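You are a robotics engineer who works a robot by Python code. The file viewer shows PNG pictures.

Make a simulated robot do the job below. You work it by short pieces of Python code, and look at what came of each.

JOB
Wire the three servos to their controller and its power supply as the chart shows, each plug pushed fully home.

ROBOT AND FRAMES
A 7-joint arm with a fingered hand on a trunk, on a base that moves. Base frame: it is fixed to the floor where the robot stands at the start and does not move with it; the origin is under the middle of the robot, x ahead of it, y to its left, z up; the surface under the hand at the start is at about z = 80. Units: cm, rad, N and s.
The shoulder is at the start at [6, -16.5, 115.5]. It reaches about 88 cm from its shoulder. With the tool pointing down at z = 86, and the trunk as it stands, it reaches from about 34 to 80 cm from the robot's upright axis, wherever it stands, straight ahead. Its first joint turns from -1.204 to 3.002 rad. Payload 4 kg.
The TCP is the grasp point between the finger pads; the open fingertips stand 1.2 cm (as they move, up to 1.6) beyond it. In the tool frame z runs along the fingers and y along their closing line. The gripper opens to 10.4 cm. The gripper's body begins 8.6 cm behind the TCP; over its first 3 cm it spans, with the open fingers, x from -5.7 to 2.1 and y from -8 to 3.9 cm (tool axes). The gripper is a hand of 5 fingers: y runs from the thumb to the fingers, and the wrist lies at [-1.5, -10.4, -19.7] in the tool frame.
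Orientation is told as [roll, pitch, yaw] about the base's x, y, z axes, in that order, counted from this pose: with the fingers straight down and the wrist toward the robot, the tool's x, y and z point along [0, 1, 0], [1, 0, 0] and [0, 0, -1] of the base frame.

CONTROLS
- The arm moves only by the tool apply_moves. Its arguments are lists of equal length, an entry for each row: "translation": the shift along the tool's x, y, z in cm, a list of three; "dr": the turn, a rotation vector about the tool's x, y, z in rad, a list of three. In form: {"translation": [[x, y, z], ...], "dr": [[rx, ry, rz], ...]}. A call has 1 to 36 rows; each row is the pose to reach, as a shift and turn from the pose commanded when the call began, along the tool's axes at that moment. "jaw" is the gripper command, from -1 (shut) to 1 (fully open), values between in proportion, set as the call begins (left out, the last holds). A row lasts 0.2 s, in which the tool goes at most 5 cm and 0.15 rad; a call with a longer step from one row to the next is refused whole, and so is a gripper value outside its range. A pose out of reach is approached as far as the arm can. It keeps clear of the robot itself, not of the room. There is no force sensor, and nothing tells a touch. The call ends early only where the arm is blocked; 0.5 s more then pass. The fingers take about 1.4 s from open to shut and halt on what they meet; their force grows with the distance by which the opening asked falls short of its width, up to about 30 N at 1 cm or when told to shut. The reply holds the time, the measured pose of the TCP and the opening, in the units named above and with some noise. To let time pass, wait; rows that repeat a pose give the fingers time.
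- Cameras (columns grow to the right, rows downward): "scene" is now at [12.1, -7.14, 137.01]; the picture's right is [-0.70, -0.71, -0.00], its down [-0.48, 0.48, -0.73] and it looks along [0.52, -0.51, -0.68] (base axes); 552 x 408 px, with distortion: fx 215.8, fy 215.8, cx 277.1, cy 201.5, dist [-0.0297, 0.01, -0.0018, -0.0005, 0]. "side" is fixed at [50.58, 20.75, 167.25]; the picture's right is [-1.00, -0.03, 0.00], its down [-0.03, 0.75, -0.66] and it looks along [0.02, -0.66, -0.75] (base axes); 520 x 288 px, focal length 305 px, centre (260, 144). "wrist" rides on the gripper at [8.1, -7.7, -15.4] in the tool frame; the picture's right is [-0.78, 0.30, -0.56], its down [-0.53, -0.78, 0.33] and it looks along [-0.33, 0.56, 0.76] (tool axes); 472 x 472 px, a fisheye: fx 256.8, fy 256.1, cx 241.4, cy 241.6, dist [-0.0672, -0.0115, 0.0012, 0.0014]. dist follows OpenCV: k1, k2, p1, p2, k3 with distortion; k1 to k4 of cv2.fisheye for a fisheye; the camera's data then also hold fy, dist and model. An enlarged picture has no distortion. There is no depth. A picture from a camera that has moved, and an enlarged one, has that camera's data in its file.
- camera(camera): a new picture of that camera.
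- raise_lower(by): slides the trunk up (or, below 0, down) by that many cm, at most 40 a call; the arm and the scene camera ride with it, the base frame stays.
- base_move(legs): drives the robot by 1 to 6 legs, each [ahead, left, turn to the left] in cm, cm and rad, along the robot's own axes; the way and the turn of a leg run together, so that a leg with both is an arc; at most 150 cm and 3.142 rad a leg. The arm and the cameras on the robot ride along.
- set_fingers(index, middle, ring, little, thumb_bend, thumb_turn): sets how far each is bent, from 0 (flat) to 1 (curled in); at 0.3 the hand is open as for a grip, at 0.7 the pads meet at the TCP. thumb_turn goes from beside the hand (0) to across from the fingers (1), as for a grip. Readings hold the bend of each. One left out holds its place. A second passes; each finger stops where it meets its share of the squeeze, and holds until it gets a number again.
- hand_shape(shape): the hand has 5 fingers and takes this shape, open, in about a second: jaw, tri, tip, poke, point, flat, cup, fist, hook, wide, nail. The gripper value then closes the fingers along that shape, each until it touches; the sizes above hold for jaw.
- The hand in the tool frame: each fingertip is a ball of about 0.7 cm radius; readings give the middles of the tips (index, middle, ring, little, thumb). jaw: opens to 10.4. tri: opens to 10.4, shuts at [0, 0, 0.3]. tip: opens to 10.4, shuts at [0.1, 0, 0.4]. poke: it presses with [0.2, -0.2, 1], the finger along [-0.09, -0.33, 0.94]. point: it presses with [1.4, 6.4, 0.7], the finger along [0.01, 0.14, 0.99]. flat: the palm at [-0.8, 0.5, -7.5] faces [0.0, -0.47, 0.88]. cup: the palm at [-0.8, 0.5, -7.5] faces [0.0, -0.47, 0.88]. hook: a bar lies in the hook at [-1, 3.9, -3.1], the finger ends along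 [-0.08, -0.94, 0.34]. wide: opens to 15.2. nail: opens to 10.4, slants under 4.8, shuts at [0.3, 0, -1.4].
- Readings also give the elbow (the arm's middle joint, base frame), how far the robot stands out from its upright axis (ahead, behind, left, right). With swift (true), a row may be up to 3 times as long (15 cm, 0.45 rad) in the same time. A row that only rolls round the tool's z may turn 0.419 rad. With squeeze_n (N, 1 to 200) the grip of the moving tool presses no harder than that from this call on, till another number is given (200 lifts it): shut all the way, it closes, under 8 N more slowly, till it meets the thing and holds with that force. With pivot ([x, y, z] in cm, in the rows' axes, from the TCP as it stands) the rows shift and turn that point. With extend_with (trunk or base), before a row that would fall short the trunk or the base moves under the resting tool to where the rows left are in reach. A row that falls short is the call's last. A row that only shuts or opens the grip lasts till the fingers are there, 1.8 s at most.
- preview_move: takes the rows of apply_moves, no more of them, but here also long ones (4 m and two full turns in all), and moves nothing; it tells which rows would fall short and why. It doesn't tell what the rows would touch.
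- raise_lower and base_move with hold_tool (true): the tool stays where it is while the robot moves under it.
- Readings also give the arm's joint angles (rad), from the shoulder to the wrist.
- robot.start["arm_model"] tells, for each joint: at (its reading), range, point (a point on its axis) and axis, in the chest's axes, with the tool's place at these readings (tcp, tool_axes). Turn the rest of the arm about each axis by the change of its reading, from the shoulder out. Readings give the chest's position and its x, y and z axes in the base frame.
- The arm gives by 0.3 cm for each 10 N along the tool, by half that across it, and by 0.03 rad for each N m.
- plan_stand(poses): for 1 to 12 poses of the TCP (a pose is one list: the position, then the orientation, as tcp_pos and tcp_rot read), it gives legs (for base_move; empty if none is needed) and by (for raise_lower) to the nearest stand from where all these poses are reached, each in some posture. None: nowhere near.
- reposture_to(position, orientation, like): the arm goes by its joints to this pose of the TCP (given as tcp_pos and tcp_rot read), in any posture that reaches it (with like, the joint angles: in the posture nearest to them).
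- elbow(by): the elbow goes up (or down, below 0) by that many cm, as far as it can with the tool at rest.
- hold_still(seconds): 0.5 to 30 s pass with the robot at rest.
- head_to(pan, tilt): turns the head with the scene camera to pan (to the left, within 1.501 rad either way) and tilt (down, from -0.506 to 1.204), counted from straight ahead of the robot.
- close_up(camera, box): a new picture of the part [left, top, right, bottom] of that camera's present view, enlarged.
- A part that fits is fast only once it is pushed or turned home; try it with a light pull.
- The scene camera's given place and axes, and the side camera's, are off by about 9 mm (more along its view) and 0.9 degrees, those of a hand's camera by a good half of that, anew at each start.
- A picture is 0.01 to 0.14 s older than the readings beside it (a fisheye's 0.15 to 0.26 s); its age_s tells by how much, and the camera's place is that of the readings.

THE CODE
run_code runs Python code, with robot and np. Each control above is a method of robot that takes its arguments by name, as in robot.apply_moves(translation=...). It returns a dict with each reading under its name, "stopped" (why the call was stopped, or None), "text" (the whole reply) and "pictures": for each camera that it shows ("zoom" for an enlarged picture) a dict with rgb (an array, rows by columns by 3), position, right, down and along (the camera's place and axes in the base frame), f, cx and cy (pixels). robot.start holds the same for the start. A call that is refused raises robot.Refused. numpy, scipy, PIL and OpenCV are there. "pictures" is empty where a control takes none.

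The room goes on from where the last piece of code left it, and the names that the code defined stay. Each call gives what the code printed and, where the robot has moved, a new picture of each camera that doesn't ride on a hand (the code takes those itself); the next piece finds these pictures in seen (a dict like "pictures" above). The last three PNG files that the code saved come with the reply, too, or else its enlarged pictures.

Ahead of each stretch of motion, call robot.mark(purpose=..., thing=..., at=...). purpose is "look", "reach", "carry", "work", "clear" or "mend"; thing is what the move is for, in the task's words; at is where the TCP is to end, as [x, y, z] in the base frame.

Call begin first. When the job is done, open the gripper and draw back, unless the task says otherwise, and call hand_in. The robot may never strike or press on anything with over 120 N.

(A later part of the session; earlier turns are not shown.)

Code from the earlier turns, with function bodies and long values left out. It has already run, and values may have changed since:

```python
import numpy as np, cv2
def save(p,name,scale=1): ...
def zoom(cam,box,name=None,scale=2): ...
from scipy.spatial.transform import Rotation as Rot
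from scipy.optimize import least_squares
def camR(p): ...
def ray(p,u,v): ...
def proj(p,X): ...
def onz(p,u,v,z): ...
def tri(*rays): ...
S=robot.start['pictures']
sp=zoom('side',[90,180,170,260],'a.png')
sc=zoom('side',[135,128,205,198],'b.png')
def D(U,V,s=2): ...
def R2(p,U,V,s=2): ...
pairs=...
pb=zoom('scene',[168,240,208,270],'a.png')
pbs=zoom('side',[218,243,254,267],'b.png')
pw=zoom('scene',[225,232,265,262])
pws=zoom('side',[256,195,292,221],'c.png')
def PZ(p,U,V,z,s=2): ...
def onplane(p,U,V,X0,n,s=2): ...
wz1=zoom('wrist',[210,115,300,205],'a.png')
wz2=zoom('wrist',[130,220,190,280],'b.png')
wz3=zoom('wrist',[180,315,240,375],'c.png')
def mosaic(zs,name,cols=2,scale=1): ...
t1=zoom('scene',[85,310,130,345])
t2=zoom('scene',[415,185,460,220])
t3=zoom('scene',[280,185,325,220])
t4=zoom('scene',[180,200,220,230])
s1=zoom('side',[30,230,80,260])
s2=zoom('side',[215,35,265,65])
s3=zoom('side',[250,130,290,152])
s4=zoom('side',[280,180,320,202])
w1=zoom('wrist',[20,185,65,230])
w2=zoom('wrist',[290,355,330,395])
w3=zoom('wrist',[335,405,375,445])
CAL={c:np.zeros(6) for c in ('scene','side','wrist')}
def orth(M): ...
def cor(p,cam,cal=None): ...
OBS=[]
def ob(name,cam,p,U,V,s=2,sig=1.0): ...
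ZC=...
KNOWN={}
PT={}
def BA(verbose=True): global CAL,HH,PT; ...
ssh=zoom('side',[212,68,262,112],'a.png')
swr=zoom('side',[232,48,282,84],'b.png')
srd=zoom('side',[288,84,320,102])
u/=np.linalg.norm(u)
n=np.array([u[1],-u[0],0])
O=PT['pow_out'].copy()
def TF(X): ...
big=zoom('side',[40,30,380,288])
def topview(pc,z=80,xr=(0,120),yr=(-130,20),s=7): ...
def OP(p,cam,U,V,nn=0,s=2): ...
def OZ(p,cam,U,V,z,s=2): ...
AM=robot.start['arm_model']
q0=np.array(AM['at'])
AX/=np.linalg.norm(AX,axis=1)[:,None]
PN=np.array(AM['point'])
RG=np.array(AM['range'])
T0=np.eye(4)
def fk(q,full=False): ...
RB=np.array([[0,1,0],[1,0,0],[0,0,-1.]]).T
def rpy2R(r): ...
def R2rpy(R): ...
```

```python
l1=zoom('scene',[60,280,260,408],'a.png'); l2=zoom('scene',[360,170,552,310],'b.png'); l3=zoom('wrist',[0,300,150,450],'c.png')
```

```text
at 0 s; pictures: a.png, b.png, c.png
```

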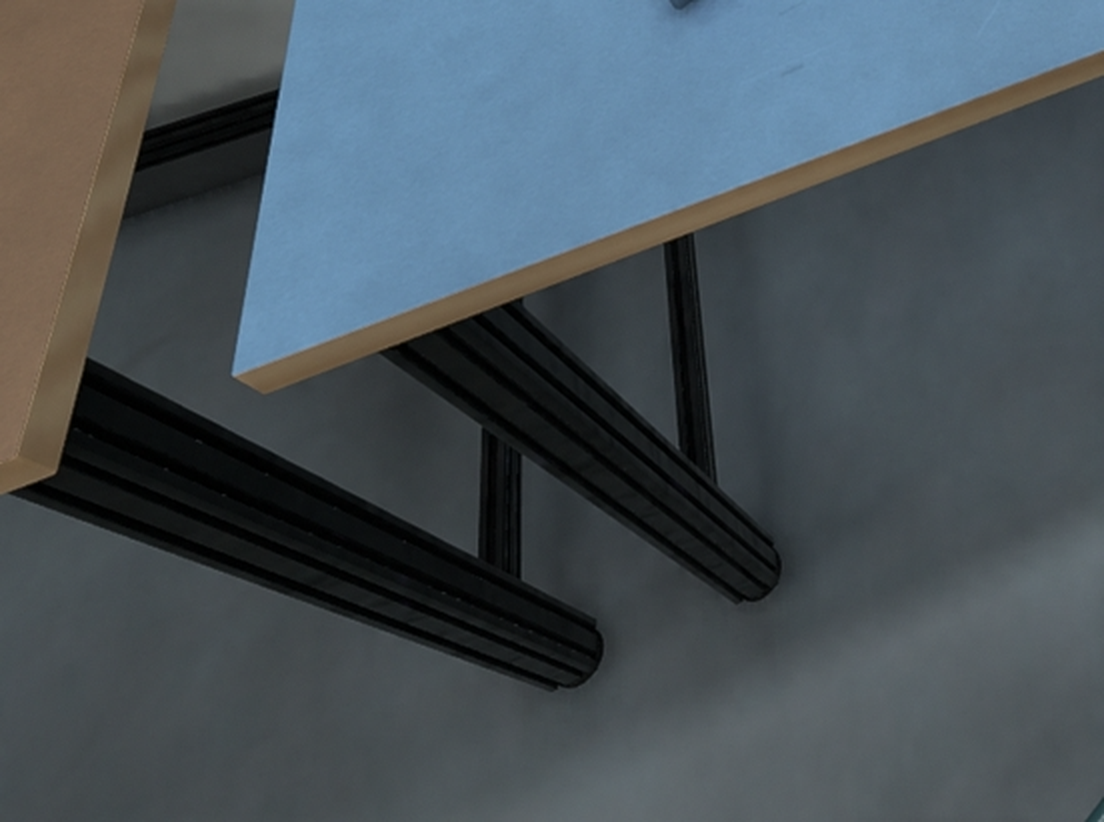

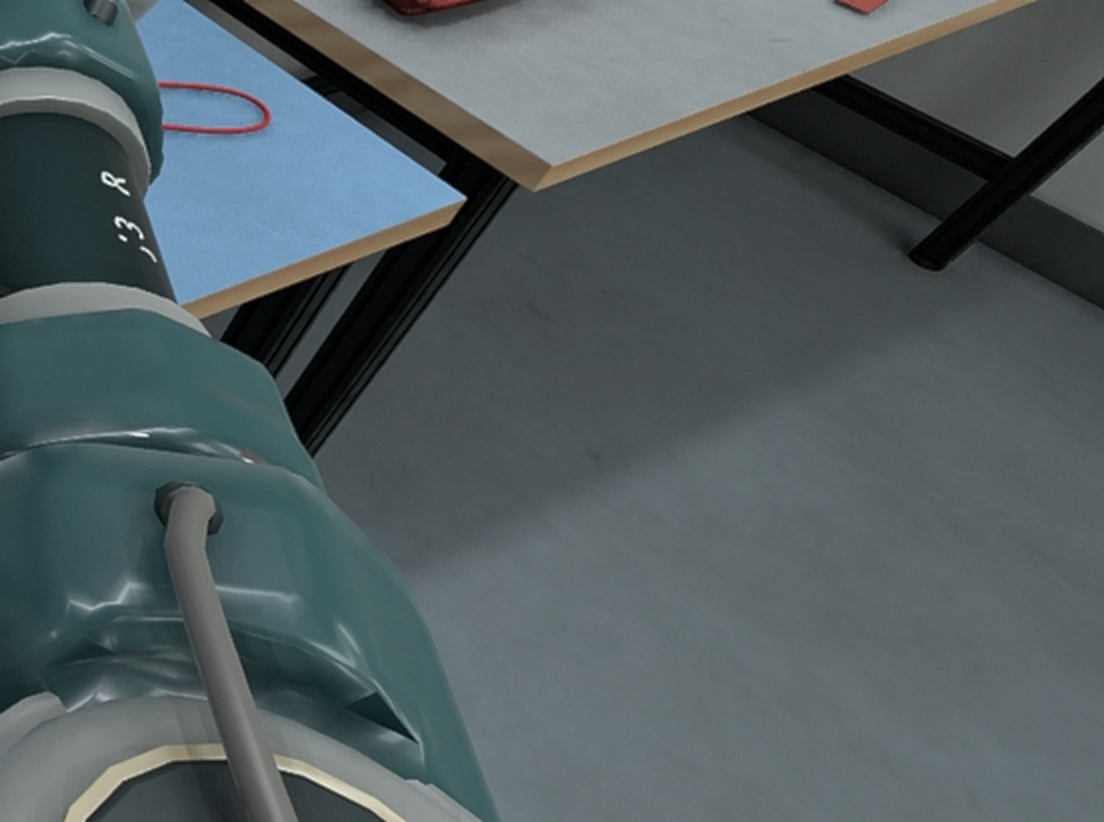

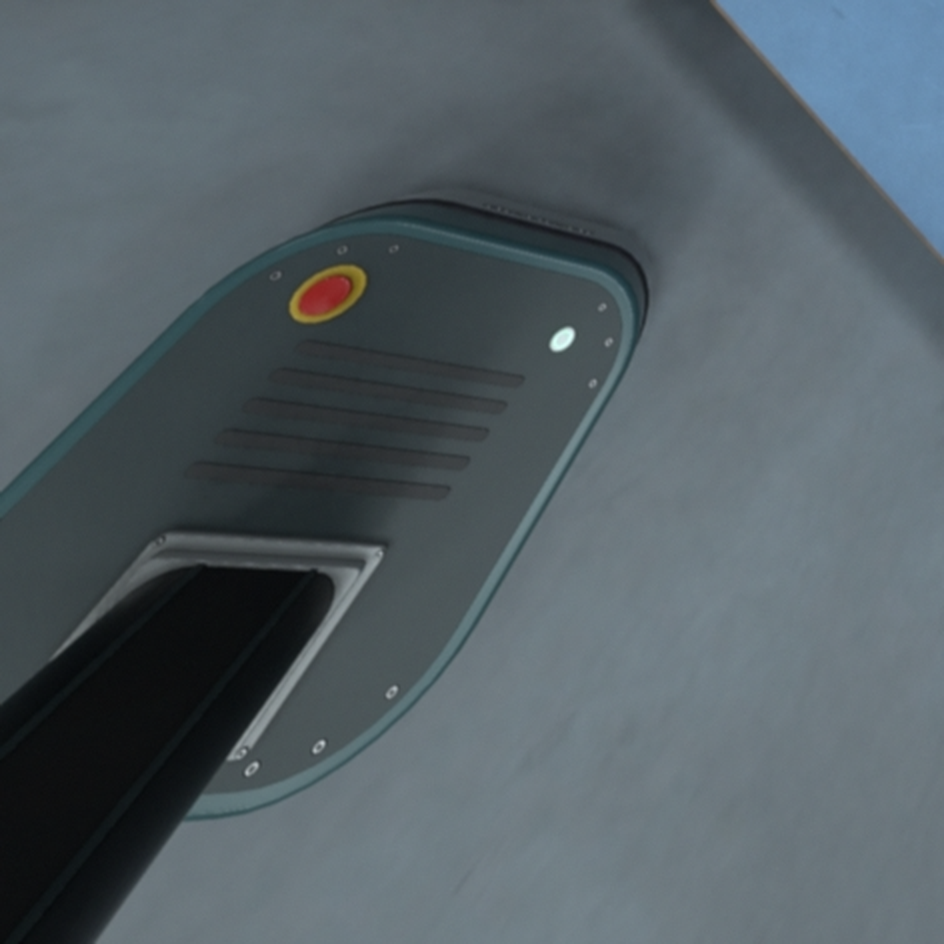

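```python
print('leg',TF(OZ(l1,'scene',757,580,0)),TF(OZ(l1,'scene',575,665,0)))
for z in (15,25):
  print(z,[OZ(l3,'wrist',*uv,z)[:2].round(0) for uv in [(400,215),(600,262),(640,330),(460,650),(200,818),(0,500),(240,265)]])
UP=np.array([0,0,1.])
def W(uu,nn,zz): return O+u*uu+n*nn+UP*zz
def toolR(a,beta):
    a=np.array(a,float); a/=np.linalg.norm(a); dn=-UP+a*(a@UP); dn/=np.linalg.norm(dn)
    x=a*np.cos(beta)-dn*np.sin(beta); z=a*np.sin(beta)+dn*np.cos(beta); return np.stack([x,np.cross(z,x),z],1)
def Rz(h): return Rot.from_rotvec([0,0,h]).as_matrix()
def ik(p,R,qs,stand,w=0.02):
    # stand: x,y,heading,chest z
    Rc=Rz(stand[2]); c=np.array([stand[0],stand[1],stand[3]]); pc=Rc.T@(p-c); Rt=Rc.T@R
    def f(q):
        pp,RR=fk(q); return np.concatenate([(pp-pc)/10,cv2.Rodrigues(RR@Rt.T)[0].ravel(),w*(q-qs)])
    s=least_squares(f,np.clip(qs,RG[:,0]+.06,RG[:,1]-.06),bounds=(RG[:,0]+.05,RG[:,1]-.05),max_nfev=60)
    return s.x,np.linalg.norm(s.fun[:6])
def elbow_of(q,stand): return Rz(stand[2])@fk(q,True)[3][3]+np.array([stand[0],stand[1],stand[3]])
beta=np.radians(27)
def hd(deg): return np.array([np.cos(np.radians(deg)),np.sin(np.radians(deg)),0])
T={'y':(W(48,21,1),hd(100)),'con_bus':(W(26.2,1.6,4.5),-n),'sh_in':(W(61.1,1.6,4.5),-n),'w':(W(23,32,1),hd(117)),'el_out':(W(48.3,1.6,4.5),-n),'wr_in':(W(79.8,1.6,4.5),-n),'b':(W(5,28,1),hd(94)),'r':(W(80,21,1),hd(45))}
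for us,ns,h,cz in [(25,70,-22,115.5),(25,70,0,115.5),(25,70,-45,115.5),(25,70,-22,125)]:
    c=W(us,ns,0); st=(c[0],c[1],np.radians(h),cz); print('stand',us,ns,h,cz)
    for k,(p,a) in T.items():
        q,e=ik(p,toolR(a,beta),q0,st); print('  ',k,q.round(2),round(e,3),TF(elbow_of(q,st)).round(0))
```

```text
leg [-12.336  38.691 -80.   ] [-28.412  38.656 -80.   ]
15 [array([18., 13.]), array([ 18., -10.]), array([ 13., -19.]), array([-15., -20.]), array([-24.,  -8.]), array([-7., 22.]), array([11., 21.])]
25 [array([20., 11.]), array([ 20., -10.]), array([ 15., -18.]), array([-10., -19.]), array([-18.,  -8.]), array([-2., 19.]), array([14., 19.])]
stand 25 70 -22 115.5
   y [ 0.57  1.14 -0.79  1.62  1.85 -0.91 -0.32] 0.002 [71. 55. 23.]
   con_bus [ 1.2   0.04 -1.36  1.    0.42 -1.81  2.59] 0.001 [40. 32. 24.]
   sh_in [ 1.07  0.77 -1.17  1.3   0.44 -1.48  2.26] 0.001 [63. 41. 24.]
   w [ 0.81  0.86 -1.25  2.05  1.3  -0.8   0.31] 0.001 [66. 46. 20.]
   el_out [ 1.1   0.56 -1.22  1.34  0.4  -1.68  2.41] 0.001 [57. 37. 23.]
   wr_in [ 1.1   0.9  -1.14  0.91  0.58 -1.08  1.94] 0.001 [66. 43. 26.]
   b [ 0.86  0.32 -1.35  1.87  0.57 -1.01  1.2 ] 0.001 [50. 39. 14.]
   r [ 0.73  1.51 -1.25  1.24  2.46 -0.46 -0.33] 0.004 [75. 61. 33.]
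stand 25 70 0 115.5
   y [ 2.08  1.88 -2.47  1.74  2.12 -0.74 -0.51] 0.003 [71. 53. 30.]
   con_bus [ 1.07  0.58 -1.2   1.38  0.46 -1.96  2.7 ] 0.001 [44. 28. 22.]
   sh_in [ 0.96  1.35 -1.26  1.53  0.66 -1.37  2.49] 0.001 [65. 39. 31.]
   w [ 0.86  1.38 -1.46  2.23  1.22 -0.43  0.53] 0.001 [66. 40. 30.]
   el_out [ 0.94  1.12 -1.15  1.6   0.56 -1.67  2.59] 0.001 [60. 34. 27.]
   wr_in [ 0.96  1.48 -1.37  1.12  0.85 -0.92  2.17] 0.001 [67. 42. 33.]
   b [ 0.75  0.74 -1.21  2.09  0.46 -1.02  1.43] 0.001 [51. 33. 17.]
   r [ 2.4   2.3  -2.07  1.23  1.59 -0.99 -0.15] 0.001 [68. 61. 19.]
stand 25 70 -45 115.5
   y [ 0.85  0.56 -0.91  1.37  1.6  -1.18 -0.33] 0.001 [67. 56. 17.]
   con_bus [ 1.25 -0.35 -1.57  0.84  0.52 -1.49  2.55] 0.201 [41. 38. 26.]
   sh_in [ 1.23  0.17 -1.33  0.89  0.43 -1.34  2.15] 0.001 [58. 43. 25.]
   w [ 0.86  0.37 -1.29  1.81  1.34 -1.02  0.11] 0.001 [62. 52. 15.]
   el_out [ 1.22 -0.02 -1.39  0.92  0.4  -1.51  2.31] 0.001 [52. 40. 24.]
   wr_in [ 1.34  0.11 -1.39  0.16  0.73 -0.8   1.7 ] 0.026 [57. 41. 28.]
   b [ 0.89 -0.07 -1.49  1.64  0.7  -0.96  0.98] 0.0 [48. 45. 15.]
   r [ 0.83  0.85 -0.77  1.04  1.56 -0.86 -0.02] 0.002 [72. 64. 21.]
stand 25 70 -22 125
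   y [ 0.39  0.95 -0.67  1.42  1.77 -0.91 -0.5 ] 0.002 [68. 55. 27.]
   con_bus [ 1.09 -0.05 -1.43  0.76  0.39 -1.6   2.65] 0.002 [37. 34. 30.]
   sh_in [ 0.96  0.68 -1.2   1.11  0.36 -1.3   2.34] 0.001 [61. 41. 30.]
   w [ 0.69  0.79 -1.33  1.85  1.28 -0.65  0.13] 0.001 [64. 48. 26.]
   el_out [ 0.99  0.48 -1.27  1.16  0.32 -1.5   2.48] 0.001 [55. 38. 29.]
   wr_in [ 1.02  0.75 -1.19  0.63  0.55 -0.86  2.  ] 0.001 [63. 41. 32.]
   b [ 0.7   0.3  -1.38  1.68  0.45 -0.81  1.13] 0.001 [49. 42. 20.]
   r [ 0.07  1.09 -0.19  1.    1.88 -0.66 -0.3 ] 0.002 [71. 61. 29.]
at 0 s; pictures: none, as the robot has not moved
```

```python
LAST={}
def upd(r):
    global LAST
    LAST={k:v for k,v in r.items() if k not in('pictures','text')}
    if r.get('stopped'): print('STOPPED',r['stopped'])
    return r
def pose(): return np.array(LAST['tcp_pos'],float),rpy2R(LAST['tcp_rot'])
def show():
    p,R=pose(); print('t',LAST['t'],'tcp',p,'TF',TF(p),'rpy',LAST['tcp_rot'],'w',LAST['gripper_width'],'q',LAST['joint angles'])
def leg_to(uu,nn,hdeg):
    x,y,h=LAST['robot x, y, heading']; c=W(uu,nn,0); th=np.radians(hdeg)-h
    d=Rz(-h-th/2)@np.array([c[0]-x,c[1]-y,0])/np.sinc(th/2/np.pi); return [float(d[0]),float(d[1]),float(th)]
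upd(robot.start)
lg=leg_to(22,69.5,-18); print(lg)
robot.mark(purpose='reach',thing='yellow cable plug',at=[52,-54.5,82])
r=upd(robot.base_move(legs=[lg])); print(r['text'])
r=upd(robot.head_to(pan=-0.3,tilt=0.8))
r=upd(robot.hand_shape(shape='tip')); print(r['text'])
w=robot.camera(camera='wrist')['pictures']['wrist']; save(w,'a.png',2)
```

```text
[17.00018121774519, -10.346790692126655, -0.3111592653589793]
t: 2.1
tcp_pos: [56.06, -43.09, 106.96]
tcp_rot: [0.003, 0.003, -0.31]
gripper_width: 10.37
shape: jaw
bend: [0.3, 0.3, 0.3, 0.3, 0.3, 0.97]
fingertips: [[0.55, 5.83, 0.24], [-1.15, 5.92, 0.4], [-2.82, 5.95, 0.01], [-4.21, 5.72, -1.91], [-0.01, -5.91, 0.18]]
joint angles: [1.464, 1.014, -1.042, 2.196, 1.19, -1.676, 1.058]
elbow: [25.84, -62.76, 114.44]
trunk travel left (down, up): [-65.0, 26.0]
robot x, y, heading: [14.86, -12.89, -0.308]
stands out: [56.0, 24.0, 24.0, 52.2]
chest position: [15.3, -13.08, 115.59]
chest axes: [[0.9529, -0.3034, -0.0024], [0.3034, 0.9529, 0.0032], [0.0013, -0.0038, 1.0]]
head pan, tilt: [-0.778, 0.747]
t: 4.3
tcp_pos: [56.05, -43.07, 107.01]
tcp_rot: [0.003, 0.001, -0.31]
gripper_width: 9.78
shape: tip
bend: [0.31, 0.9, 0.92, 0.92, 0.3, 0.97]
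fingertips: [[0.02, 5.76, 0.17], [-0.92, -0.18, -4.3], [-2.46, -0.77, -4.94], [-3.58, -0.98, -5.56], [-0.01, -5.91, 0.18]]
joint angles: [1.466, 1.014, -1.04, 2.197, 1.19, -1.677, 1.059]
elbow: [25.84, -62.93, 114.27]
trunk travel left (down, up): [-65.0, 26.0]
robot x, y, heading: [14.9, -12.92, -0.308]
stands out: [55.0, 24.0, 24.0, 52.2]
chest position: [15.32, -13.07, 115.59]
chest axes: [[0.9528, -0.3036, -0.0021], [0.3036, 0.9528, 0.0029], [0.0011, -0.0035, 1.0]]
head pan, tilt: [-0.298, 0.799]
at 4 s; pictures: scene, side, a.png
```

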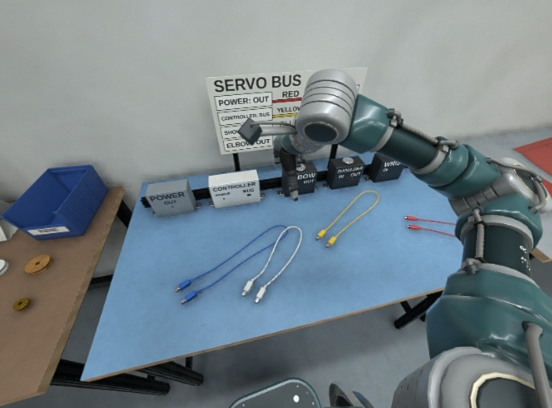

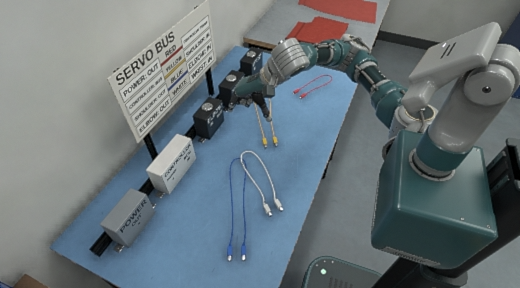

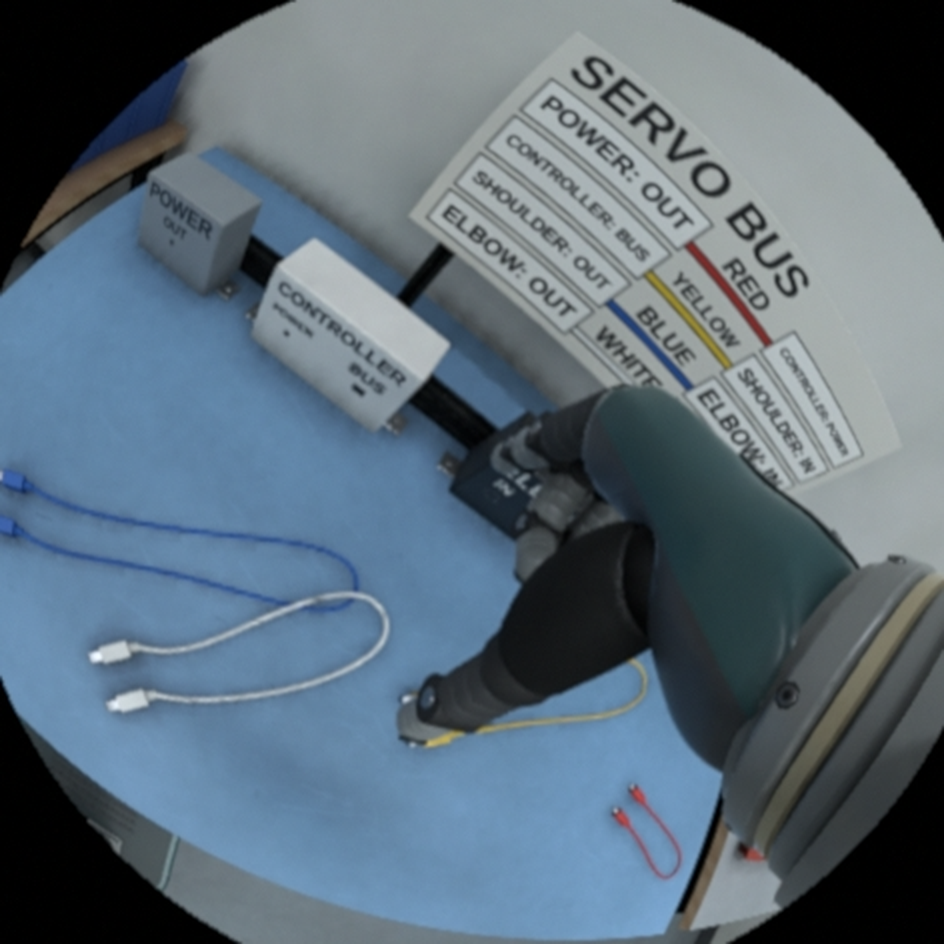

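```python
from scipy.ndimage import gaussian_filter, map_coordinates
from scipy.spatial import ConvexHull
SZ={'scene':(552,408),'side':(520,288),'wrist':(472,472)}
def view(cam): return robot.camera(camera=cam)['pictures'][cam]
def zoom_at(cam,X,full=None,mag=6,name=None,scale=2):
    full=full or view(cam); uv=proj(cor(full,cam),X)[0]; Wd,H=SZ[cam]; hw,hh=Wd/mag/2,H/mag/2
    cx=np.clip(uv[0],hw,Wd-hw); cy=np.clip(uv[1],hh,H-hh)
    z=zoom(cam,[float(cx-hw),float(cy-hh),float(cx+hw),float(cy+hh)],name,scale); z['cam']=cam; return z
def rect_face(z,X,half=1.3,res=.02):
    pc=cor(z,z['cam']); g=np.arange(-half,half+1e-6,res); A,B=np.meshgrid(g,-g)
    uv=proj(pc,X+A.reshape(-1,1)*u+B.reshape(-1,1)*UP).reshape(*A.shape,2).astype(np.float32)
    return cv2.remap(z['rgb'],uv[...,0],uv[...,1],cv2.INTER_CUBIC),g
def port_find(z,name,X=None,half=1.3):
    X=PT[name] if X is None else X; res=.02
    im,g=rect_face(z,X,half,res); gr=im.astype(np.float32).mean(2)
    t=np.arange(-.84,.8401,res/4); tb=np.arange(-.64,.6401,res/4); A,B=np.meshgrid(t,tb)
    if 'pow' in name: T=-1.*(np.hypot(A,B)<.35)
    elif name=='con_bus': T=-1.*((abs(A)<.68)&(abs(B)<.48))
    else: T=1.*((abs(A)<.71)&(abs(B)<.51)&~((abs(A)<.65)&(abs(B)<.45)))
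    T=gaussian_filter(T,8)[::4,::4].astype(np.float32)
    m=cv2.matchTemplate(gr,T,cv2.TM_CCOEFF_NORMED); j,i=np.unravel_index(m.argmax(),m.shape)
    def sub(a,b,c): return .5*(a-c)/(a-2*b+c)
    di=sub(*m[j,i-1:i+2]) if 0<i<m.shape[1]-1 else 0; dj=sub(*m[j-1:j+2,i]) if 0<j<m.shape[0]-1 else 0
    ci=i+di+(T.shape[1]-1)/2; cj=j+dj+(T.shape[0]-1)/2
    da=-half+ci*res; db=half-cj*res; Y=X+da*u+db*UP
    im=im.copy(); cv2.drawMarker(im,(int(round(ci)),int(round(cj))),(255,0,0),cv2.MARKER_CROSS,12,1); cv2.putText(im,name,(1,10),0,.35,(0,255,0))
    return dict(X=Y,d=np.array([da,db]),score=float(m.max()),uv=proj(cor(z,z['cam']),Y)[0],im=im)
def obs_ports(cam,names,add=True,thr=.6):
    full=view(cam); out=[]
    for k in names:
        z=zoom_at(cam,PT[k],full); f=port_find(z,k); print(cam,k,f['d'],round(f['score'],2)); out.append(f['im'])
        if add and f['score']>thr: ob(k,cam,z,*f['uv'],s=1,sig=.7)
    return out
ims=obs_ports('scene',['pow_out','con_pow','con_bus','el_in','el_out','sh_in','sh_out','wr_in'])
ims+=obs_ports('wrist',['pow_out','con_pow','con_bus','el_in'])
ims+=obs_ports('side',['pow_out','con_pow','con_bus','el_in'],add=False)
mosaic(ims,'a.png',4,2)
```

```text
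scene pow_out [0.101 0.168] 0.95
scene con_pow [0.021 0.146] 0.99
scene con_bus [0.008 0.147] 0.99
scene el_in [-0.102  0.66 ] 0.15
scene el_out [-0.06  0.11] 0.94
scene sh_in [-0.077  0.094] 0.94
scene sh_out [-0.072  0.11 ] 0.93
scene wr_in [-0.081  0.049] 0.92
wrist pow_out [0.46  0.638] 0.83
wrist con_pow [0.345 0.539] 0.99
wrist con_bus [0.267 0.53 ] 0.98
wrist el_in [0.09  0.514] 0.95
side pow_out [0.007 0.006] 0.94
side con_pow [ 0.005 -0.029] 0.99
side con_bus [-0.008  0.003] 0.98
side el_in [-0.039  0.066] 0.88
a.png tile 131 131
at 7 s; pictures: a.png
```

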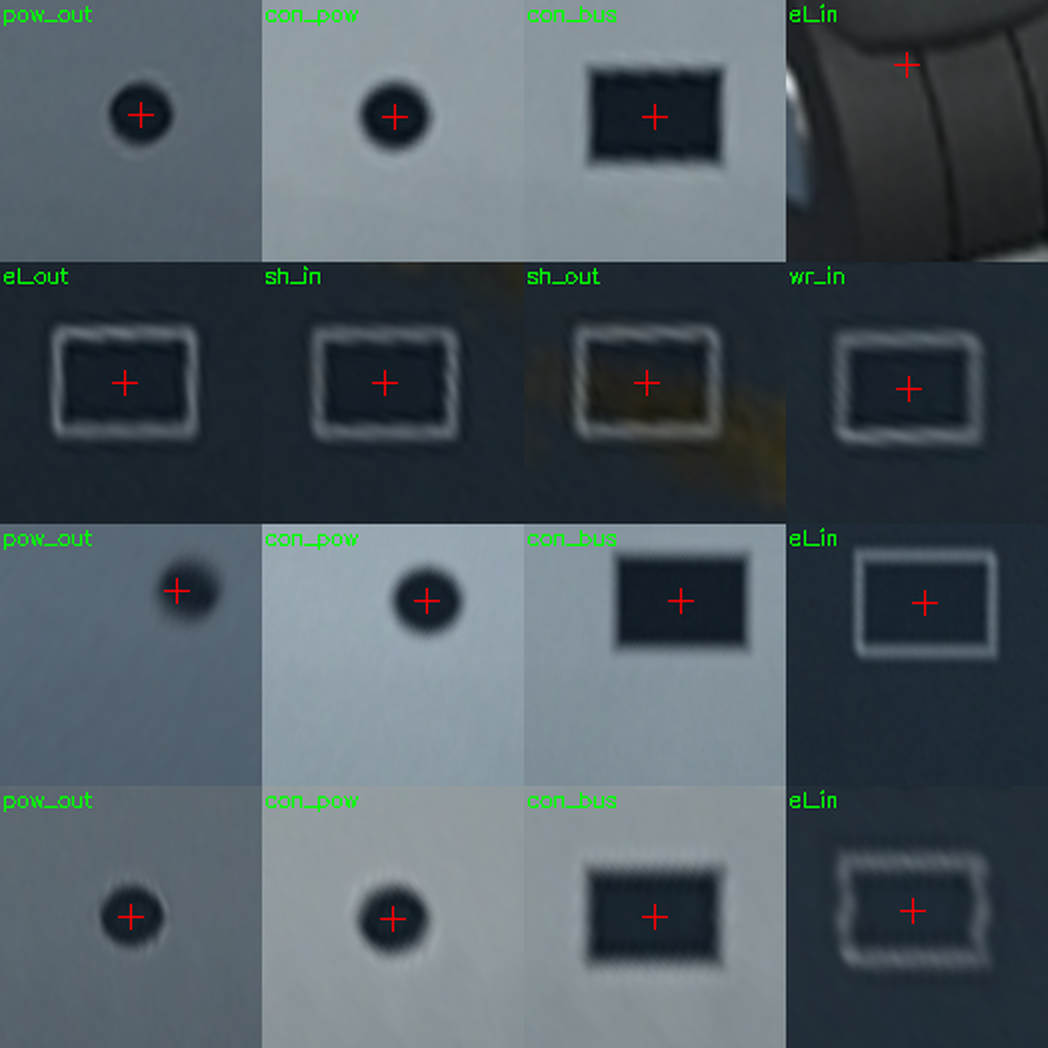

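```python
OBS=[o for o in OBS if not(o['name']=='pow_out' and o['cam']=='wrist' and o['pos'][1]<-20)]
BA(False); print(CAL)
# plug frame: x = axis to tip (origin at the body's front face centre), y = wide, z = thin
def sph(k=60):
    i=np.arange(k)+.5; ph=np.arccos(1-2*i/k); th=np.pi*(1+5**.5)*i
    return np.vstack([np.stack([np.cos(th)*np.sin(ph),np.sin(th)*np.sin(ph),np.cos(ph)],1),np.eye(3),-np.eye(3)])
SPH=sph(120)
def ring(x,r,k=36): t=np.arange(k)*2*np.pi/k; return np.stack([np.full(k,x),r*np.cos(t),r*np.sin(t)],1)
DIM=dict(L=2.8,Wd=1.6,T=1.2,r=.12,Lm=1.35,wm=1.2,tm=.8,c=.24,cw=.04)
DIMR=dict(L=2.8,R=.7,Lm=1.1,rm=.275)
def parts(kind,d=None):
    if kind=='bus':
        d=d or DIM; r=d['r']
        c=np.array([[x,y,z] for x in(-r,-d['L']+r) for y in(-1*(d['Wd']/2-r),d['Wd']/2-r) for z in(-1*(d['T']/2-r),d['T']/2-r)])
        body=(c[:,None]+r*SPH[None]).reshape(-1,3)
        m=np.array([[x,sy*w_,sz*t_] for x,w_,t_ in[(0,d['wm']/2,d['tm']/2),(d['Lm']-d['c'],d['wm']/2,d['tm']/2),(d['Lm'],d['wm']/2-d['cw'],d['tm']/2-d['c'])] for sy in(-1,1) for sz in(-1,1)])
        return [body,m,np.vstack([ring(-d['L'],.45),ring(-d['L']-.95,.3)])]
    d=d or DIMR
    return [np.vstack([ring(0,d['R']),ring(-d['L'],d['R'])]),np.vstack([ring(0,d['rm']),ring(d['Lm']-.15,d['rm']),ring(d['Lm'],d['rm']-.15)]),np.vstack([ring(-d['L'],.45),ring(-d['L']-.95,.3)])]
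def pj(pc,X):
    Xc=(X-pc['position'])@camR(pc); return np.stack([Xc[:,0]/Xc[:,2]*pc['f']+pc['cx'],Xc[:,1]/Xc[:,2]*pc['f']+pc['cy']],1)
def contour(pc,kind,p,R,d=None,step=4,use=(0,1)):
    ps=parts(kind,d); uvs=[pj(pc,P@R.T+p) for P in ps]; hs=[ConvexHull(x) for x in uvs]; out=[]
    for k in use:
        v=hs[k].vertices
        for i,j in zip(v,np.roll(v,-1)):
            e=uvs[k][j]-uvs[k][i]; Ln=np.linalg.norm(e)
            if Ln<2.5: continue
            nn=np.array([e[1],-e[0]])/Ln; m=max(1,int(Ln/step))
            for t in (np.arange(m)+.5)/m:
                q=uvs[k][i]+t*e
                if any((hs[o].equations[:,:2]@q+hs[o].equations[:,2]).max()<2.5 for o in range(len(ps)) if o!=k): continue
                out.append((k,i,j,t,q[0],q[1],nn[0],nn[1]))
    return np.array(out)
def edge_search(z,C,rad,occ=None):
    if 'sm' not in z: z['sm']=gaussian_filter(z['rgb'].astype(np.float32),(1,1,0))
    s=np.arange(-rad-1,rad+1.01,.5); P=C[:,None,4:6]+s[None,:,None]*C[:,None,6:8]
    v=np.stack([map_coordinates(z['sm'][...,c],[P[...,1],P[...,0]],order=1,mode='nearest') for c in range(3)],-1)
    g=np.linalg.norm(v[:,4:]-v[:,:-4],axis=2); s=s[2:-2]; gw=g*np.exp(-.5*(s/(rad*.9))**2)
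    i=np.clip(gw.argmax(1),1,len(s)-2); a=np.arange(len(C)); g0,g1,g2=g[a,i-1],g[a,i],g[a,i+1]
    off=s[i]+.5*np.clip(.5*(g0-g2)/np.minimum(g0-2*g1+g2,-1e-6),-1,1)
    H,Wd=z['rgb'].shape[:2]; ok=(g1>5)&(C[:,4]>3)&(C[:,5]>3)&(C[:,4]<Wd-3)&(C[:,5]<H-3)
    if z.get('mask') is not None: ok&=z['mask'][np.clip(C[:,5].astype(int),0,H-1),np.clip(C[:,4].astype(int),0,Wd-1)]==0
    return C[:,4:6]+off[:,None]*C[:,6:8],ok,g1
def fit_plug(zs,kind,p,R,prior=None,free=(),rads=(14,10,7,5,3,3),d=None):
    d=dict(d or (DIM if kind=='bus' else DIMR)); p=np.array(p,float); R=R.copy(); pcs=[cor(z,z['cam']) for z in zs]
    for rad in rads:
        data=[]
        for z,pc in zip(zs,pcs):
            C=contour(pc,kind,p,R,d); E,ok,g=edge_search(z,C,rad); data.append((pc,C[ok],E[ok],np.minimum(1,g[ok]/20)**.5))
        def un(x):
            dd=dict(d)
            for k,v in zip(free,x[6:]): dd[k]=d[k]+v
            return p+x[:3],Rot.from_rotvec(x[3:6]).as_matrix()@R,dd
        def res(x):
            pp,RR,dd=un(x); ps=parts(kind,dd); offs=np.cumsum([0]+[len(a) for a in ps]); V=np.vstack(ps); r=[]
            for pc,C,E,wt in data:
                o=offs[C[:,0].astype(int)]; X=V[o+C[:,1].astype(int)]*(1-C[:,3:4])+V[o+C[:,2].astype(int)]*C[:,3:4]
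                r.append(((pj(pc,X@RR.T+pp)-E)*C[:,6:8]).sum(1)*wt)
            r=np.concatenate(r); sc=max(1,rad/4); r=sc*np.sign(r)*np.sqrt(np.log1p((r/sc)**2))
            return np.concatenate([r,x[:3]*.3,x[3:6]*1,x[6:]*2,prior(pp,RR) if prior else []])
        s=least_squares(res,np.zeros(6+len(free)),max_nfev=15,x_scale=np.r_[[.1]*3,[.03]*3,[.1]*len(free)]); p,R,d=un(s.x)
    nres=sum(len(a[1]) for a in data); cov=np.linalg.inv(s.jac.T@s.jac)
    return dict(p=p,R=R,d=d,rms=float(np.sqrt((s.fun[:nres]**2).mean())),n=nres,sd=np.sqrt(np.diag(cov)))
def overlay(z,kind,p,R,d=None,sc=1):
    im=cv2.resize(z['rgb'],None,fx=sc,fy=sc,interpolation=cv2.INTER_CUBIC); C=contour(cor(z,z['cam']),kind,p,R,d,step=6)
    for c in C: cv2.circle(im,(int(round((c[4]+.5)*sc-.5)),int(round((c[5]+.5)*sc-.5))),1,(255,0,255),-1)
    return im
def plugR(a,flat):
    a=np.array(a,float); a/=np.linalg.norm(a); h=np.cross(UP,a); h/=np.linalg.norm(h); v=np.cross(a,h)
    return np.stack([a,h,v],1) if flat else np.stack([a,v,-h],1)
def lying(flat,wt=60): 
    return lambda p,R: [R[2,0]*wt*3,(R[2,1] if flat else R[2,2])*wt*3]
for z,c in [(pb,'scene'),(pbs,'side'),(wz2,'wrist'),(pw,'scene'),(pws,'side'),(wz3,'wrist'),(t3,'scene'),(s3,'side'),(w2,'wrist'),(srd,'side'),(w3,'wrist')]: z['cam']=c
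ims=[]
for k,h,zs in [('y1',103,[t3,s3,w2]),('y2',103,[t3,s3,w2]),('b2',94,[pb,pbs,wz2]),('w1',119,[pw,pws,wz3])]:
    p=PT[k]+hd(h)*1.4-UP*.8; f=fit_plug(zs,'bus',p,plugR(hd(h),False),free=('L','Wd','T','Lm','wm','tm'),prior=lying(False),rads=(8,6,4,3,3))
    print(k,f['p'],np.degrees(np.arctan2(f['R'][1,0],f['R'][0,0])),{a:round(b,2) for a,b in f['d'].items()},f['rms'],f['n'])
    if k in('y1','b2'): ims+=[overlay(z,'bus',f['p'],f['R'],f['d']) for z in zs]
mosaic(ims,'a.png',3)
```

```text
{'scene': array([ 0.478, -0.357, -2.105,  0.004,  0.005,  0.   ]), 'side': array([ 0.124, -0.   , -0.108, -0.01 , -0.006, -0.001]), 'wrist': array([ 0.103,  0.079,  0.266,  0.002,  0.004, -0.001])}
y1 [ 51.625 -53.953  80.377] 101.24634828542476 {'L': np.float64(2.83), 'Wd': np.float64(1.59), 'T': np.float64(1.27), 'r': 0.12, 'Lm': np.float64(1.21), 'wm': np.float64(1.7), 'tm': np.float64(0.77), 'c': 0.24, 'cw': 0.04} 0.5341940353193596 180
y2 [ 47.717 -54.855  80.369] 101.87212111052312 {'L': np.float64(2.73), 'Wd': np.float64(1.6), 'T': np.float64(1.27), 'r': 0.12, 'Lm': np.float64(1.32), 'wm': np.float64(1.66), 'tm': np.float64(0.75), 'c': 0.24, 'cw': 0.04} 0.5835311538040233 192
b2 [ 56.696 -11.975  80.38 ] 94.49610196861074 {'L': np.float64(2.73), 'Wd': np.float64(1.79), 'T': np.float64(1.22), 'r': 0.12, 'Lm': np.float64(1.38), 'wm': np.float64(1.68), 'tm': np.float64(0.56), 'c': 0.24, 'cw': 0.04} 0.6566144059231098 298
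w1 [ 49.725 -25.891  80.422] 118.35116324289312 {'L': np.float64(2.79), 'Wd': np.float64(1.54), 'T': np.float64(1.29), 'r': 0.12, 'Lm': np.float64(1.43), 'wm': np.float64(1.38), 'tm': np.float64(0.65), 'c': 0.24, 'cw': 0.04} 0.5430355703055519 240
a.png tile 552 472
at 7 s; pictures: a.png
```

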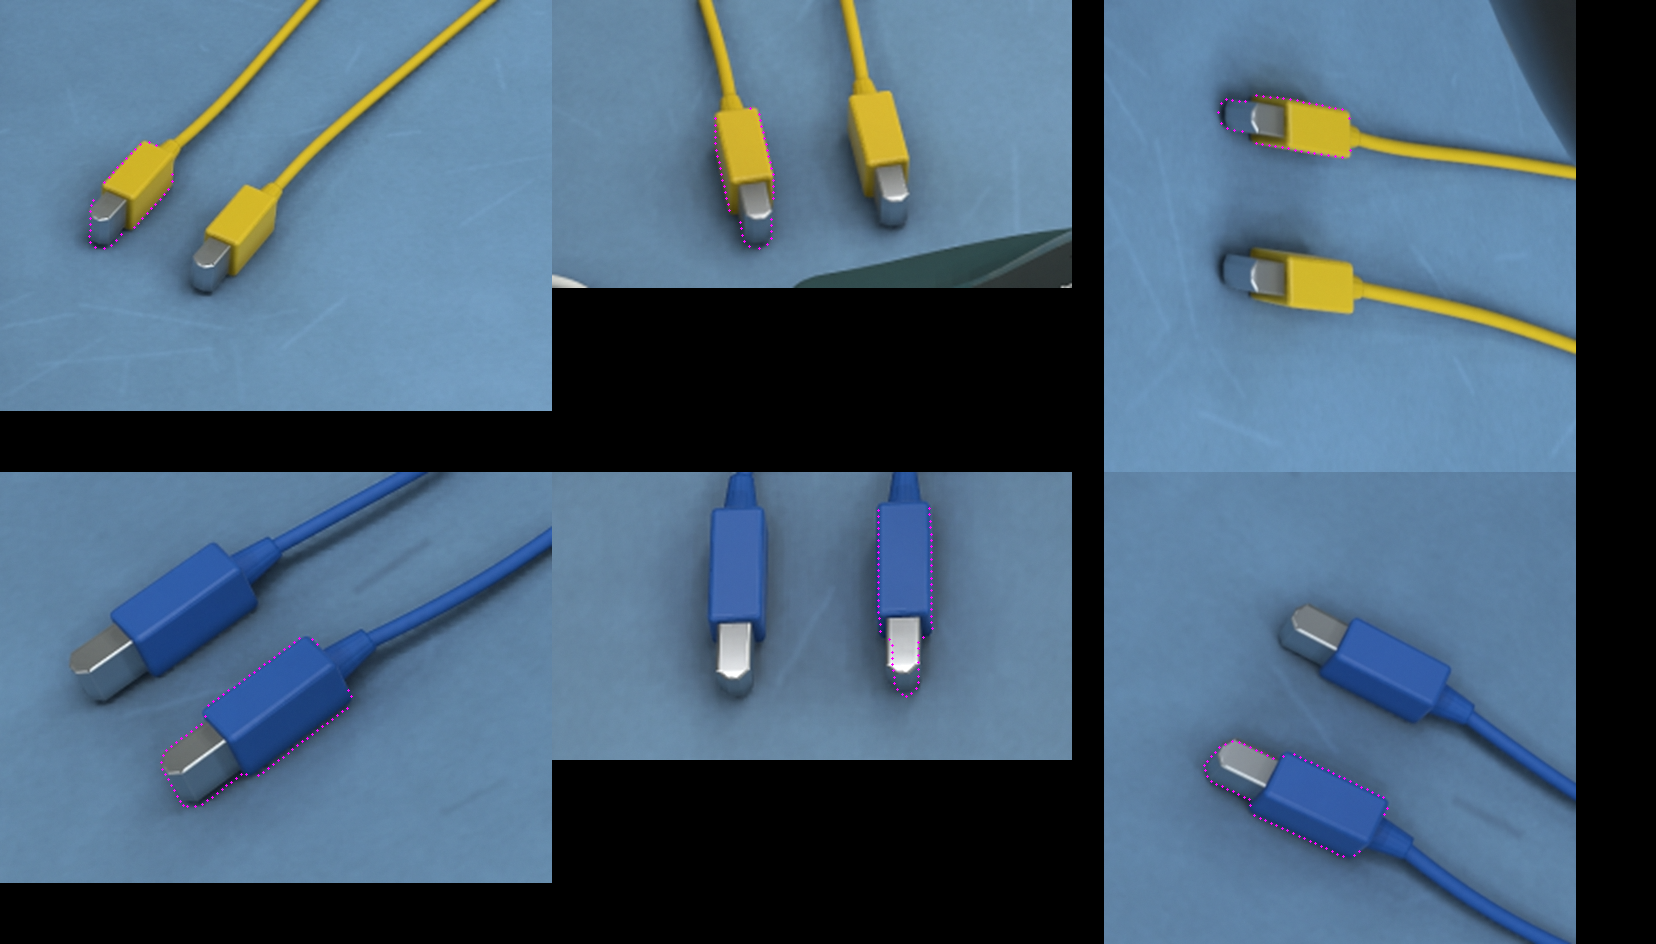

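```python
HEAD={'y1':101.5,'y2':101.8,'b1':94.5,'b2':94.5,'w1':118.4,'w2':118.4}
def obs_plug(cam,k,full=None,add=True):
    z=zoom_at(cam,PT[k]-UP*.8,full); a=hd(HEAD[k]); p=PT[k]+a*1.4-UP*.8; z0=p[2]
    pr=lambda pp,RR: lying(False)(pp,RR)+[(pp[2]-z0)*100,(RR[:,0]@np.cross(UP,a))*100]
    f=fit_plug([z],'bus',p,plugR(a,False),prior=pr,rads=(22,16,10,6,4,3))
    top=f['p']-f['R'][:,0]*1.4+UP*.8; print(cam,k,top-PT[k],round(f['rms'],2),f['n'])
    if add: ob(k,cam,z,*pj(cor(z,cam),top[None])[0],s=1)
    return overlay(z,'bus',f['p'],f['R'])
ims=[]; fs=view('scene'); fw=view('wrist')
for k in ('y1','y2','w1','w2','b1','b2'): ims.append(obs_plug('scene',k,fs))
for k in ('w1','w2'): ims.append(obs_plug('wrist',k,fw))
mosaic(ims,'a.png',4,.75)
BA()
```

```text
scene y1 [ 0.08  -0.196 -0.   ] 0.68 31
scene y2 [ 0.081 -0.209 -0.   ] 0.67 31
scene w1 [ 0.067 -0.051  0.002] 0.76 45
scene w2 [ 0.056 -0.061  0.001] 0.61 45
scene b1 [ 0.088 -0.068 -0.001] 0.77 51
scene b2 [ 0.008 -0.082  0.003] 0.79 53
wrist w1 [ 0.117 -0.127  0.   ] 0.5 43
wrist w2 [ 0.094 -0.161  0.   ] 0.3 25
a.png tile 552 472
scene [ 0.604 -0.406 -1.999] [0.204 0.292 0.027] sd [0.146 0.219 0.224] [0.074 0.069 0.073]
side [-0.32  -0.002 -0.032] [-0.549 -0.174 -0.113] sd [0.219 0.249 0.28 ] [0.096 0.102 0.095]
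wrist [0.218 0.003 0.463] [-0.022  0.182 -0.1  ] sd [0.165 0.169 0.228] [0.074 0.074 0.072]
{'zt': np.float64(79.25), 'hb': np.float64(1.57), 'hp': np.float64(4.6), 'h1': np.float64(0.72), 'h2': np.float64(0.17)} [0.29  0.078 0.093 0.109 0.114]
rms 0.629098547099748 []
BL [114.543 -12.782  79.255] [0.189 0.16  0.293]
BR [  69.328 -124.25    79.252] [0.208 0.336 0.293]
FL [53.551 12.189 79.251] [0.096 0.117 0.29 ]
FR [  8.067 -99.259  79.252] [0.128 0.282 0.293]
b1 [ 61.018 -13.193  80.827] [0.092 0.108 0.282]
b2 [ 57.036 -13.473  80.821] [0.089 0.106 0.282]
con_bolt [ 86.337 -31.767  79.967] [0.145 0.136 0.306]
con_bus [ 78.241 -43.829  83.847] [0.125 0.108 0.299]
con_pow [ 81.657 -35.454  83.859] [0.127 0.111 0.298]
el_bolt [ 76.296 -56.315  79.982] [0.144 0.141 0.306]
el_in [ 71.975 -59.151  83.846] [0.122 0.11  0.299]
el_out [ 69.73  -64.734  83.845] [0.134 0.112 0.299]
el_tab [ 75.734 -55.176  79.427] [0.142 0.141 0.307]
pow_bolt [ 93.839 -13.16   79.966] [0.157 0.135 0.305]
pow_out [ 88.242 -19.216  83.85 ] [0.132 0.124 0.297]
pow_tabL [ 93.28  -11.939  79.419] [0.158 0.135 0.306]
sh_bolt [ 68.992 -73.9    79.99 ] [0.153 0.159 0.306]
sh_in [ 64.829 -76.814  83.845] [0.137 0.123 0.299]
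sh_out [ 62.547 -82.409  83.843] [0.139 0.133 0.299]
sh_tab [ 68.522 -72.863  79.429] [0.148 0.158 0.307]
thp [ 43.265 -15.632 108.347] [0.103 0.123 0.294]
w1 [ 50.533 -27.35   80.811] [0.083 0.094 0.279]
w2 [ 47.029 -29.272  80.809] [0.08  0.092 0.279]
wr_in [ 57.615 -94.498  83.843] [0.144 0.164 0.299]
y1 [ 52.045 -55.766  80.818] [0.1   0.104 0.283]
y2 [ 48.113 -56.557  80.813] [0.097 0.103 0.283]
at 10 s; pictures: a.png
```

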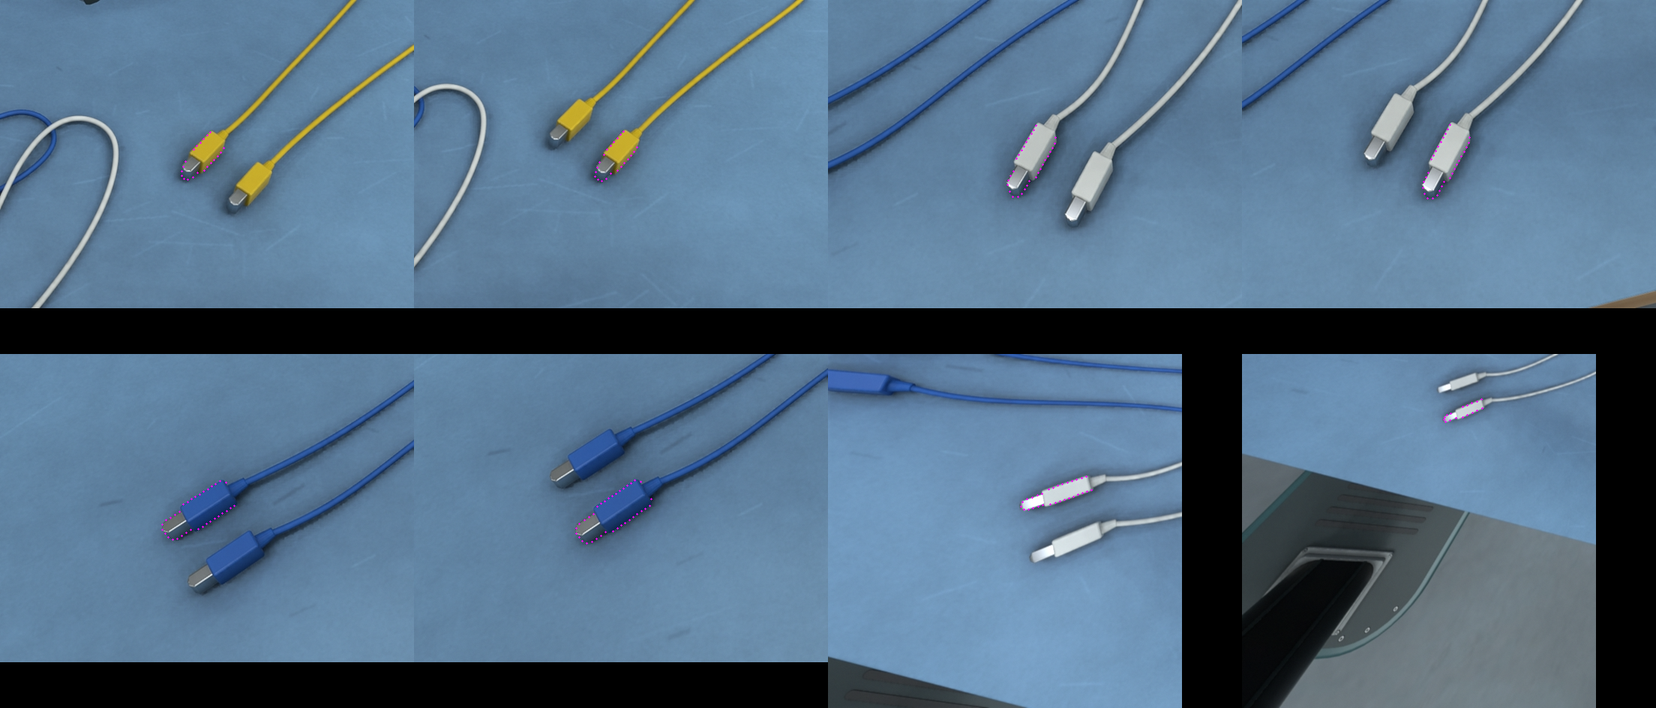

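```python
from scipy.spatial.transform import Slerp
from scipy.interpolate import CubicSpline
def reframe():
    global u,n,O,ZT
    u=PT['wr_in']-PT['pow_out'];u[2]=0;u=u/np.linalg.norm(u); n=np.array([u[1],-u[0],0]); ZT=HH['zt']; O=PT['pow_out'].copy(); O[2]=ZT
reframe()
def relrows(poses,frm=None):
    p0,R0=frm or pose()
    return dict(translation=[[round(float(v),4) for v in R0.T@(p-p0)] for p,R in poses],dr=[[round(float(v),5) for v in Rot.from_matrix(R0.T@R).as_rotvec()] for p,R in poses])
def path(wps,vmax=3.8,wmax=.125,frm=None,smooth=.25,minrows=2,ramp=2.0):
    """poses along a rounded polyline through the waypoints, eased at both ends"""
    P=[frm or pose()]+list(wps); ps=np.array([a for a,b in P]); Rs=Rot.from_matrix([b for a,b in P])
    seg=np.array([max(np.linalg.norm(ps[i+1]-ps[i])/vmax,(Rs[i].inv()*Rs[i+1]).magnitude()/wmax,1e-4) for i in range(len(P)-1)])
    s=np.r_[0,np.cumsum(seg)]; sl=Slerp(s,Rs); T=s[-1]
    N=max(minrows,int(np.ceil(T+ramp)))
    tt=np.linspace(0,N,N*20+1); v=np.minimum(1,np.minimum(tt+.15,N-tt+.05)/min(ramp,N/2)); c=np.r_[0,np.cumsum((v[1:]+v[:-1])/2)]; ss=(c/c[-1]*T)[20::20]
    out=[]
    for x in ss:
        h=min(smooth*4,x,T-x) if len(wps)>1 else 0
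        xs=np.clip(x+np.linspace(-h,h,9),0,T)
        out.append((np.array([np.interp(xs,s,ps[:,k]).mean() for k in range(3)]),sl(xs).mean().as_matrix()))
    return out
def run(poses,frm=None,**kw):
    frm=frm or pose()
    while poses:
        ch,poses=poses[:36],poses[36:]
        r=upd(robot.apply_moves(**relrows(ch,frm),**kw)); frm=ch[-1]; kw={k:v for k,v in kw.items() if k=='extend_with'}
        if r.get('stopped'): print(r['text']); break
    p,R=pose(); print('err',p-ch[-1][0],np.degrees(Rot.from_matrix(R@ch[-1][1].T).as_rotvec())); show(); return r
def preview(poses):
    k=max(1,int(np.ceil(len(poses)/36))); pp=poses[::-1][::k][::-1]; r=robot.preview_move(**relrows(pp)); print(r['text']); return r
def JAW(wd): return float(np.clip(wd/10.4*2-1,-1,1))
BETA=np.radians(30)
def tips():
    p,R=pose(); return np.array(LAST['fingertips'])@R.T+p
a=hd(HEAD['y1']); Rg=toolR(a,BETA); yv=Rg[:,1]
hov=PT['y1']-a*.35+yv*1.0; hov[2]=ZT+6.5
ps=path([(hov,Rg)]); print(len(ps)); preview(ps)
Ri=toolR(-n,BETA)
preview(ps[-1:]+path([(hov-UP*5,Rg),(hov+UP*2,Rg),(PT['sh_in']+n*8+UP*2,Ri),(PT['sh_in']+n*1.7,Ri)],frm=(hov,Rg)))
```

```text
9
every row is in reach
fingertips at the last pose, as now bent (base frame): [[58.7, -54.4, 85.7], [53.4, -58.8, 89.5], [53.4, -60.7, 89.5], [53.5, -62.0, 89.4], [47.2, -56.8, 85.7]]
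every row is in reach
fingertips at the last pose, as now bent (base frame): [[61.1, -81.4, 83.8], [60.4, -74.5, 87.6], [58.9, -73.4, 87.6], [57.7, -72.8, 87.5], [65.6, -70.4, 83.8]]
at 12 s; pictures: scene, side
```

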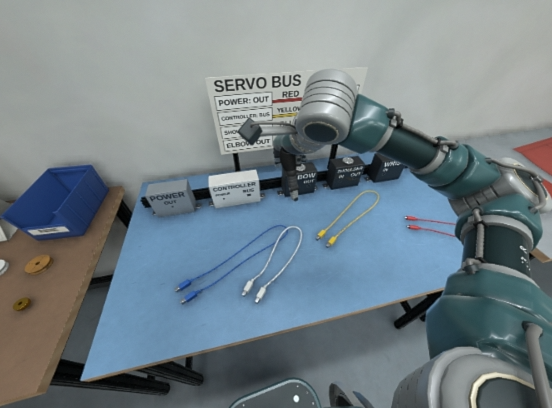

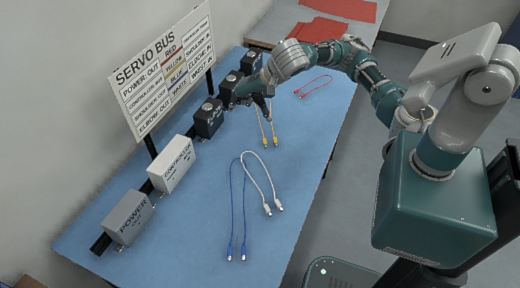

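```python
robot.mark(purpose='reach',thing='yellow cable, first plug',at=[float(v) for v in hov])
run(path([(hov,Rg)]),jaw=JAW(4.0)); print(LAST['fingertips'],LAST['bend'])
fw=view('wrist'); save(fw,'a.png',2)
zs=zoom_at('side',hov,mag=6); zc=zoom_at('scene',hov,mag=5); mosaic([zs,zc],'b.png',2,1.5)
```

```text
err [-0.095 -0.06   0.118] [-0.056  0.105 -0.041]
t 15.3 tcp [ 53.   -55.97  85.87] TF [47.325 18.794  6.618] rpy [0.523, 0.002, 0.2] w 3.98 q [0.813, 1.304, -1.026, 1.559, 2.138, -0.942, -0.433]
[[0.01, 2.69, 0.4], [-0.93, -0.4, -4.77], [-2.39, -0.72, -5.59], [-3.67, -0.8, -6.22], [0.04, -2.73, 0.28]] [0.54, 0.93, 0.95, 0.96, 0.54, 1.0]
b.png tile 552 411
at 15 s; pictures: scene, side, a.png, b.png
```

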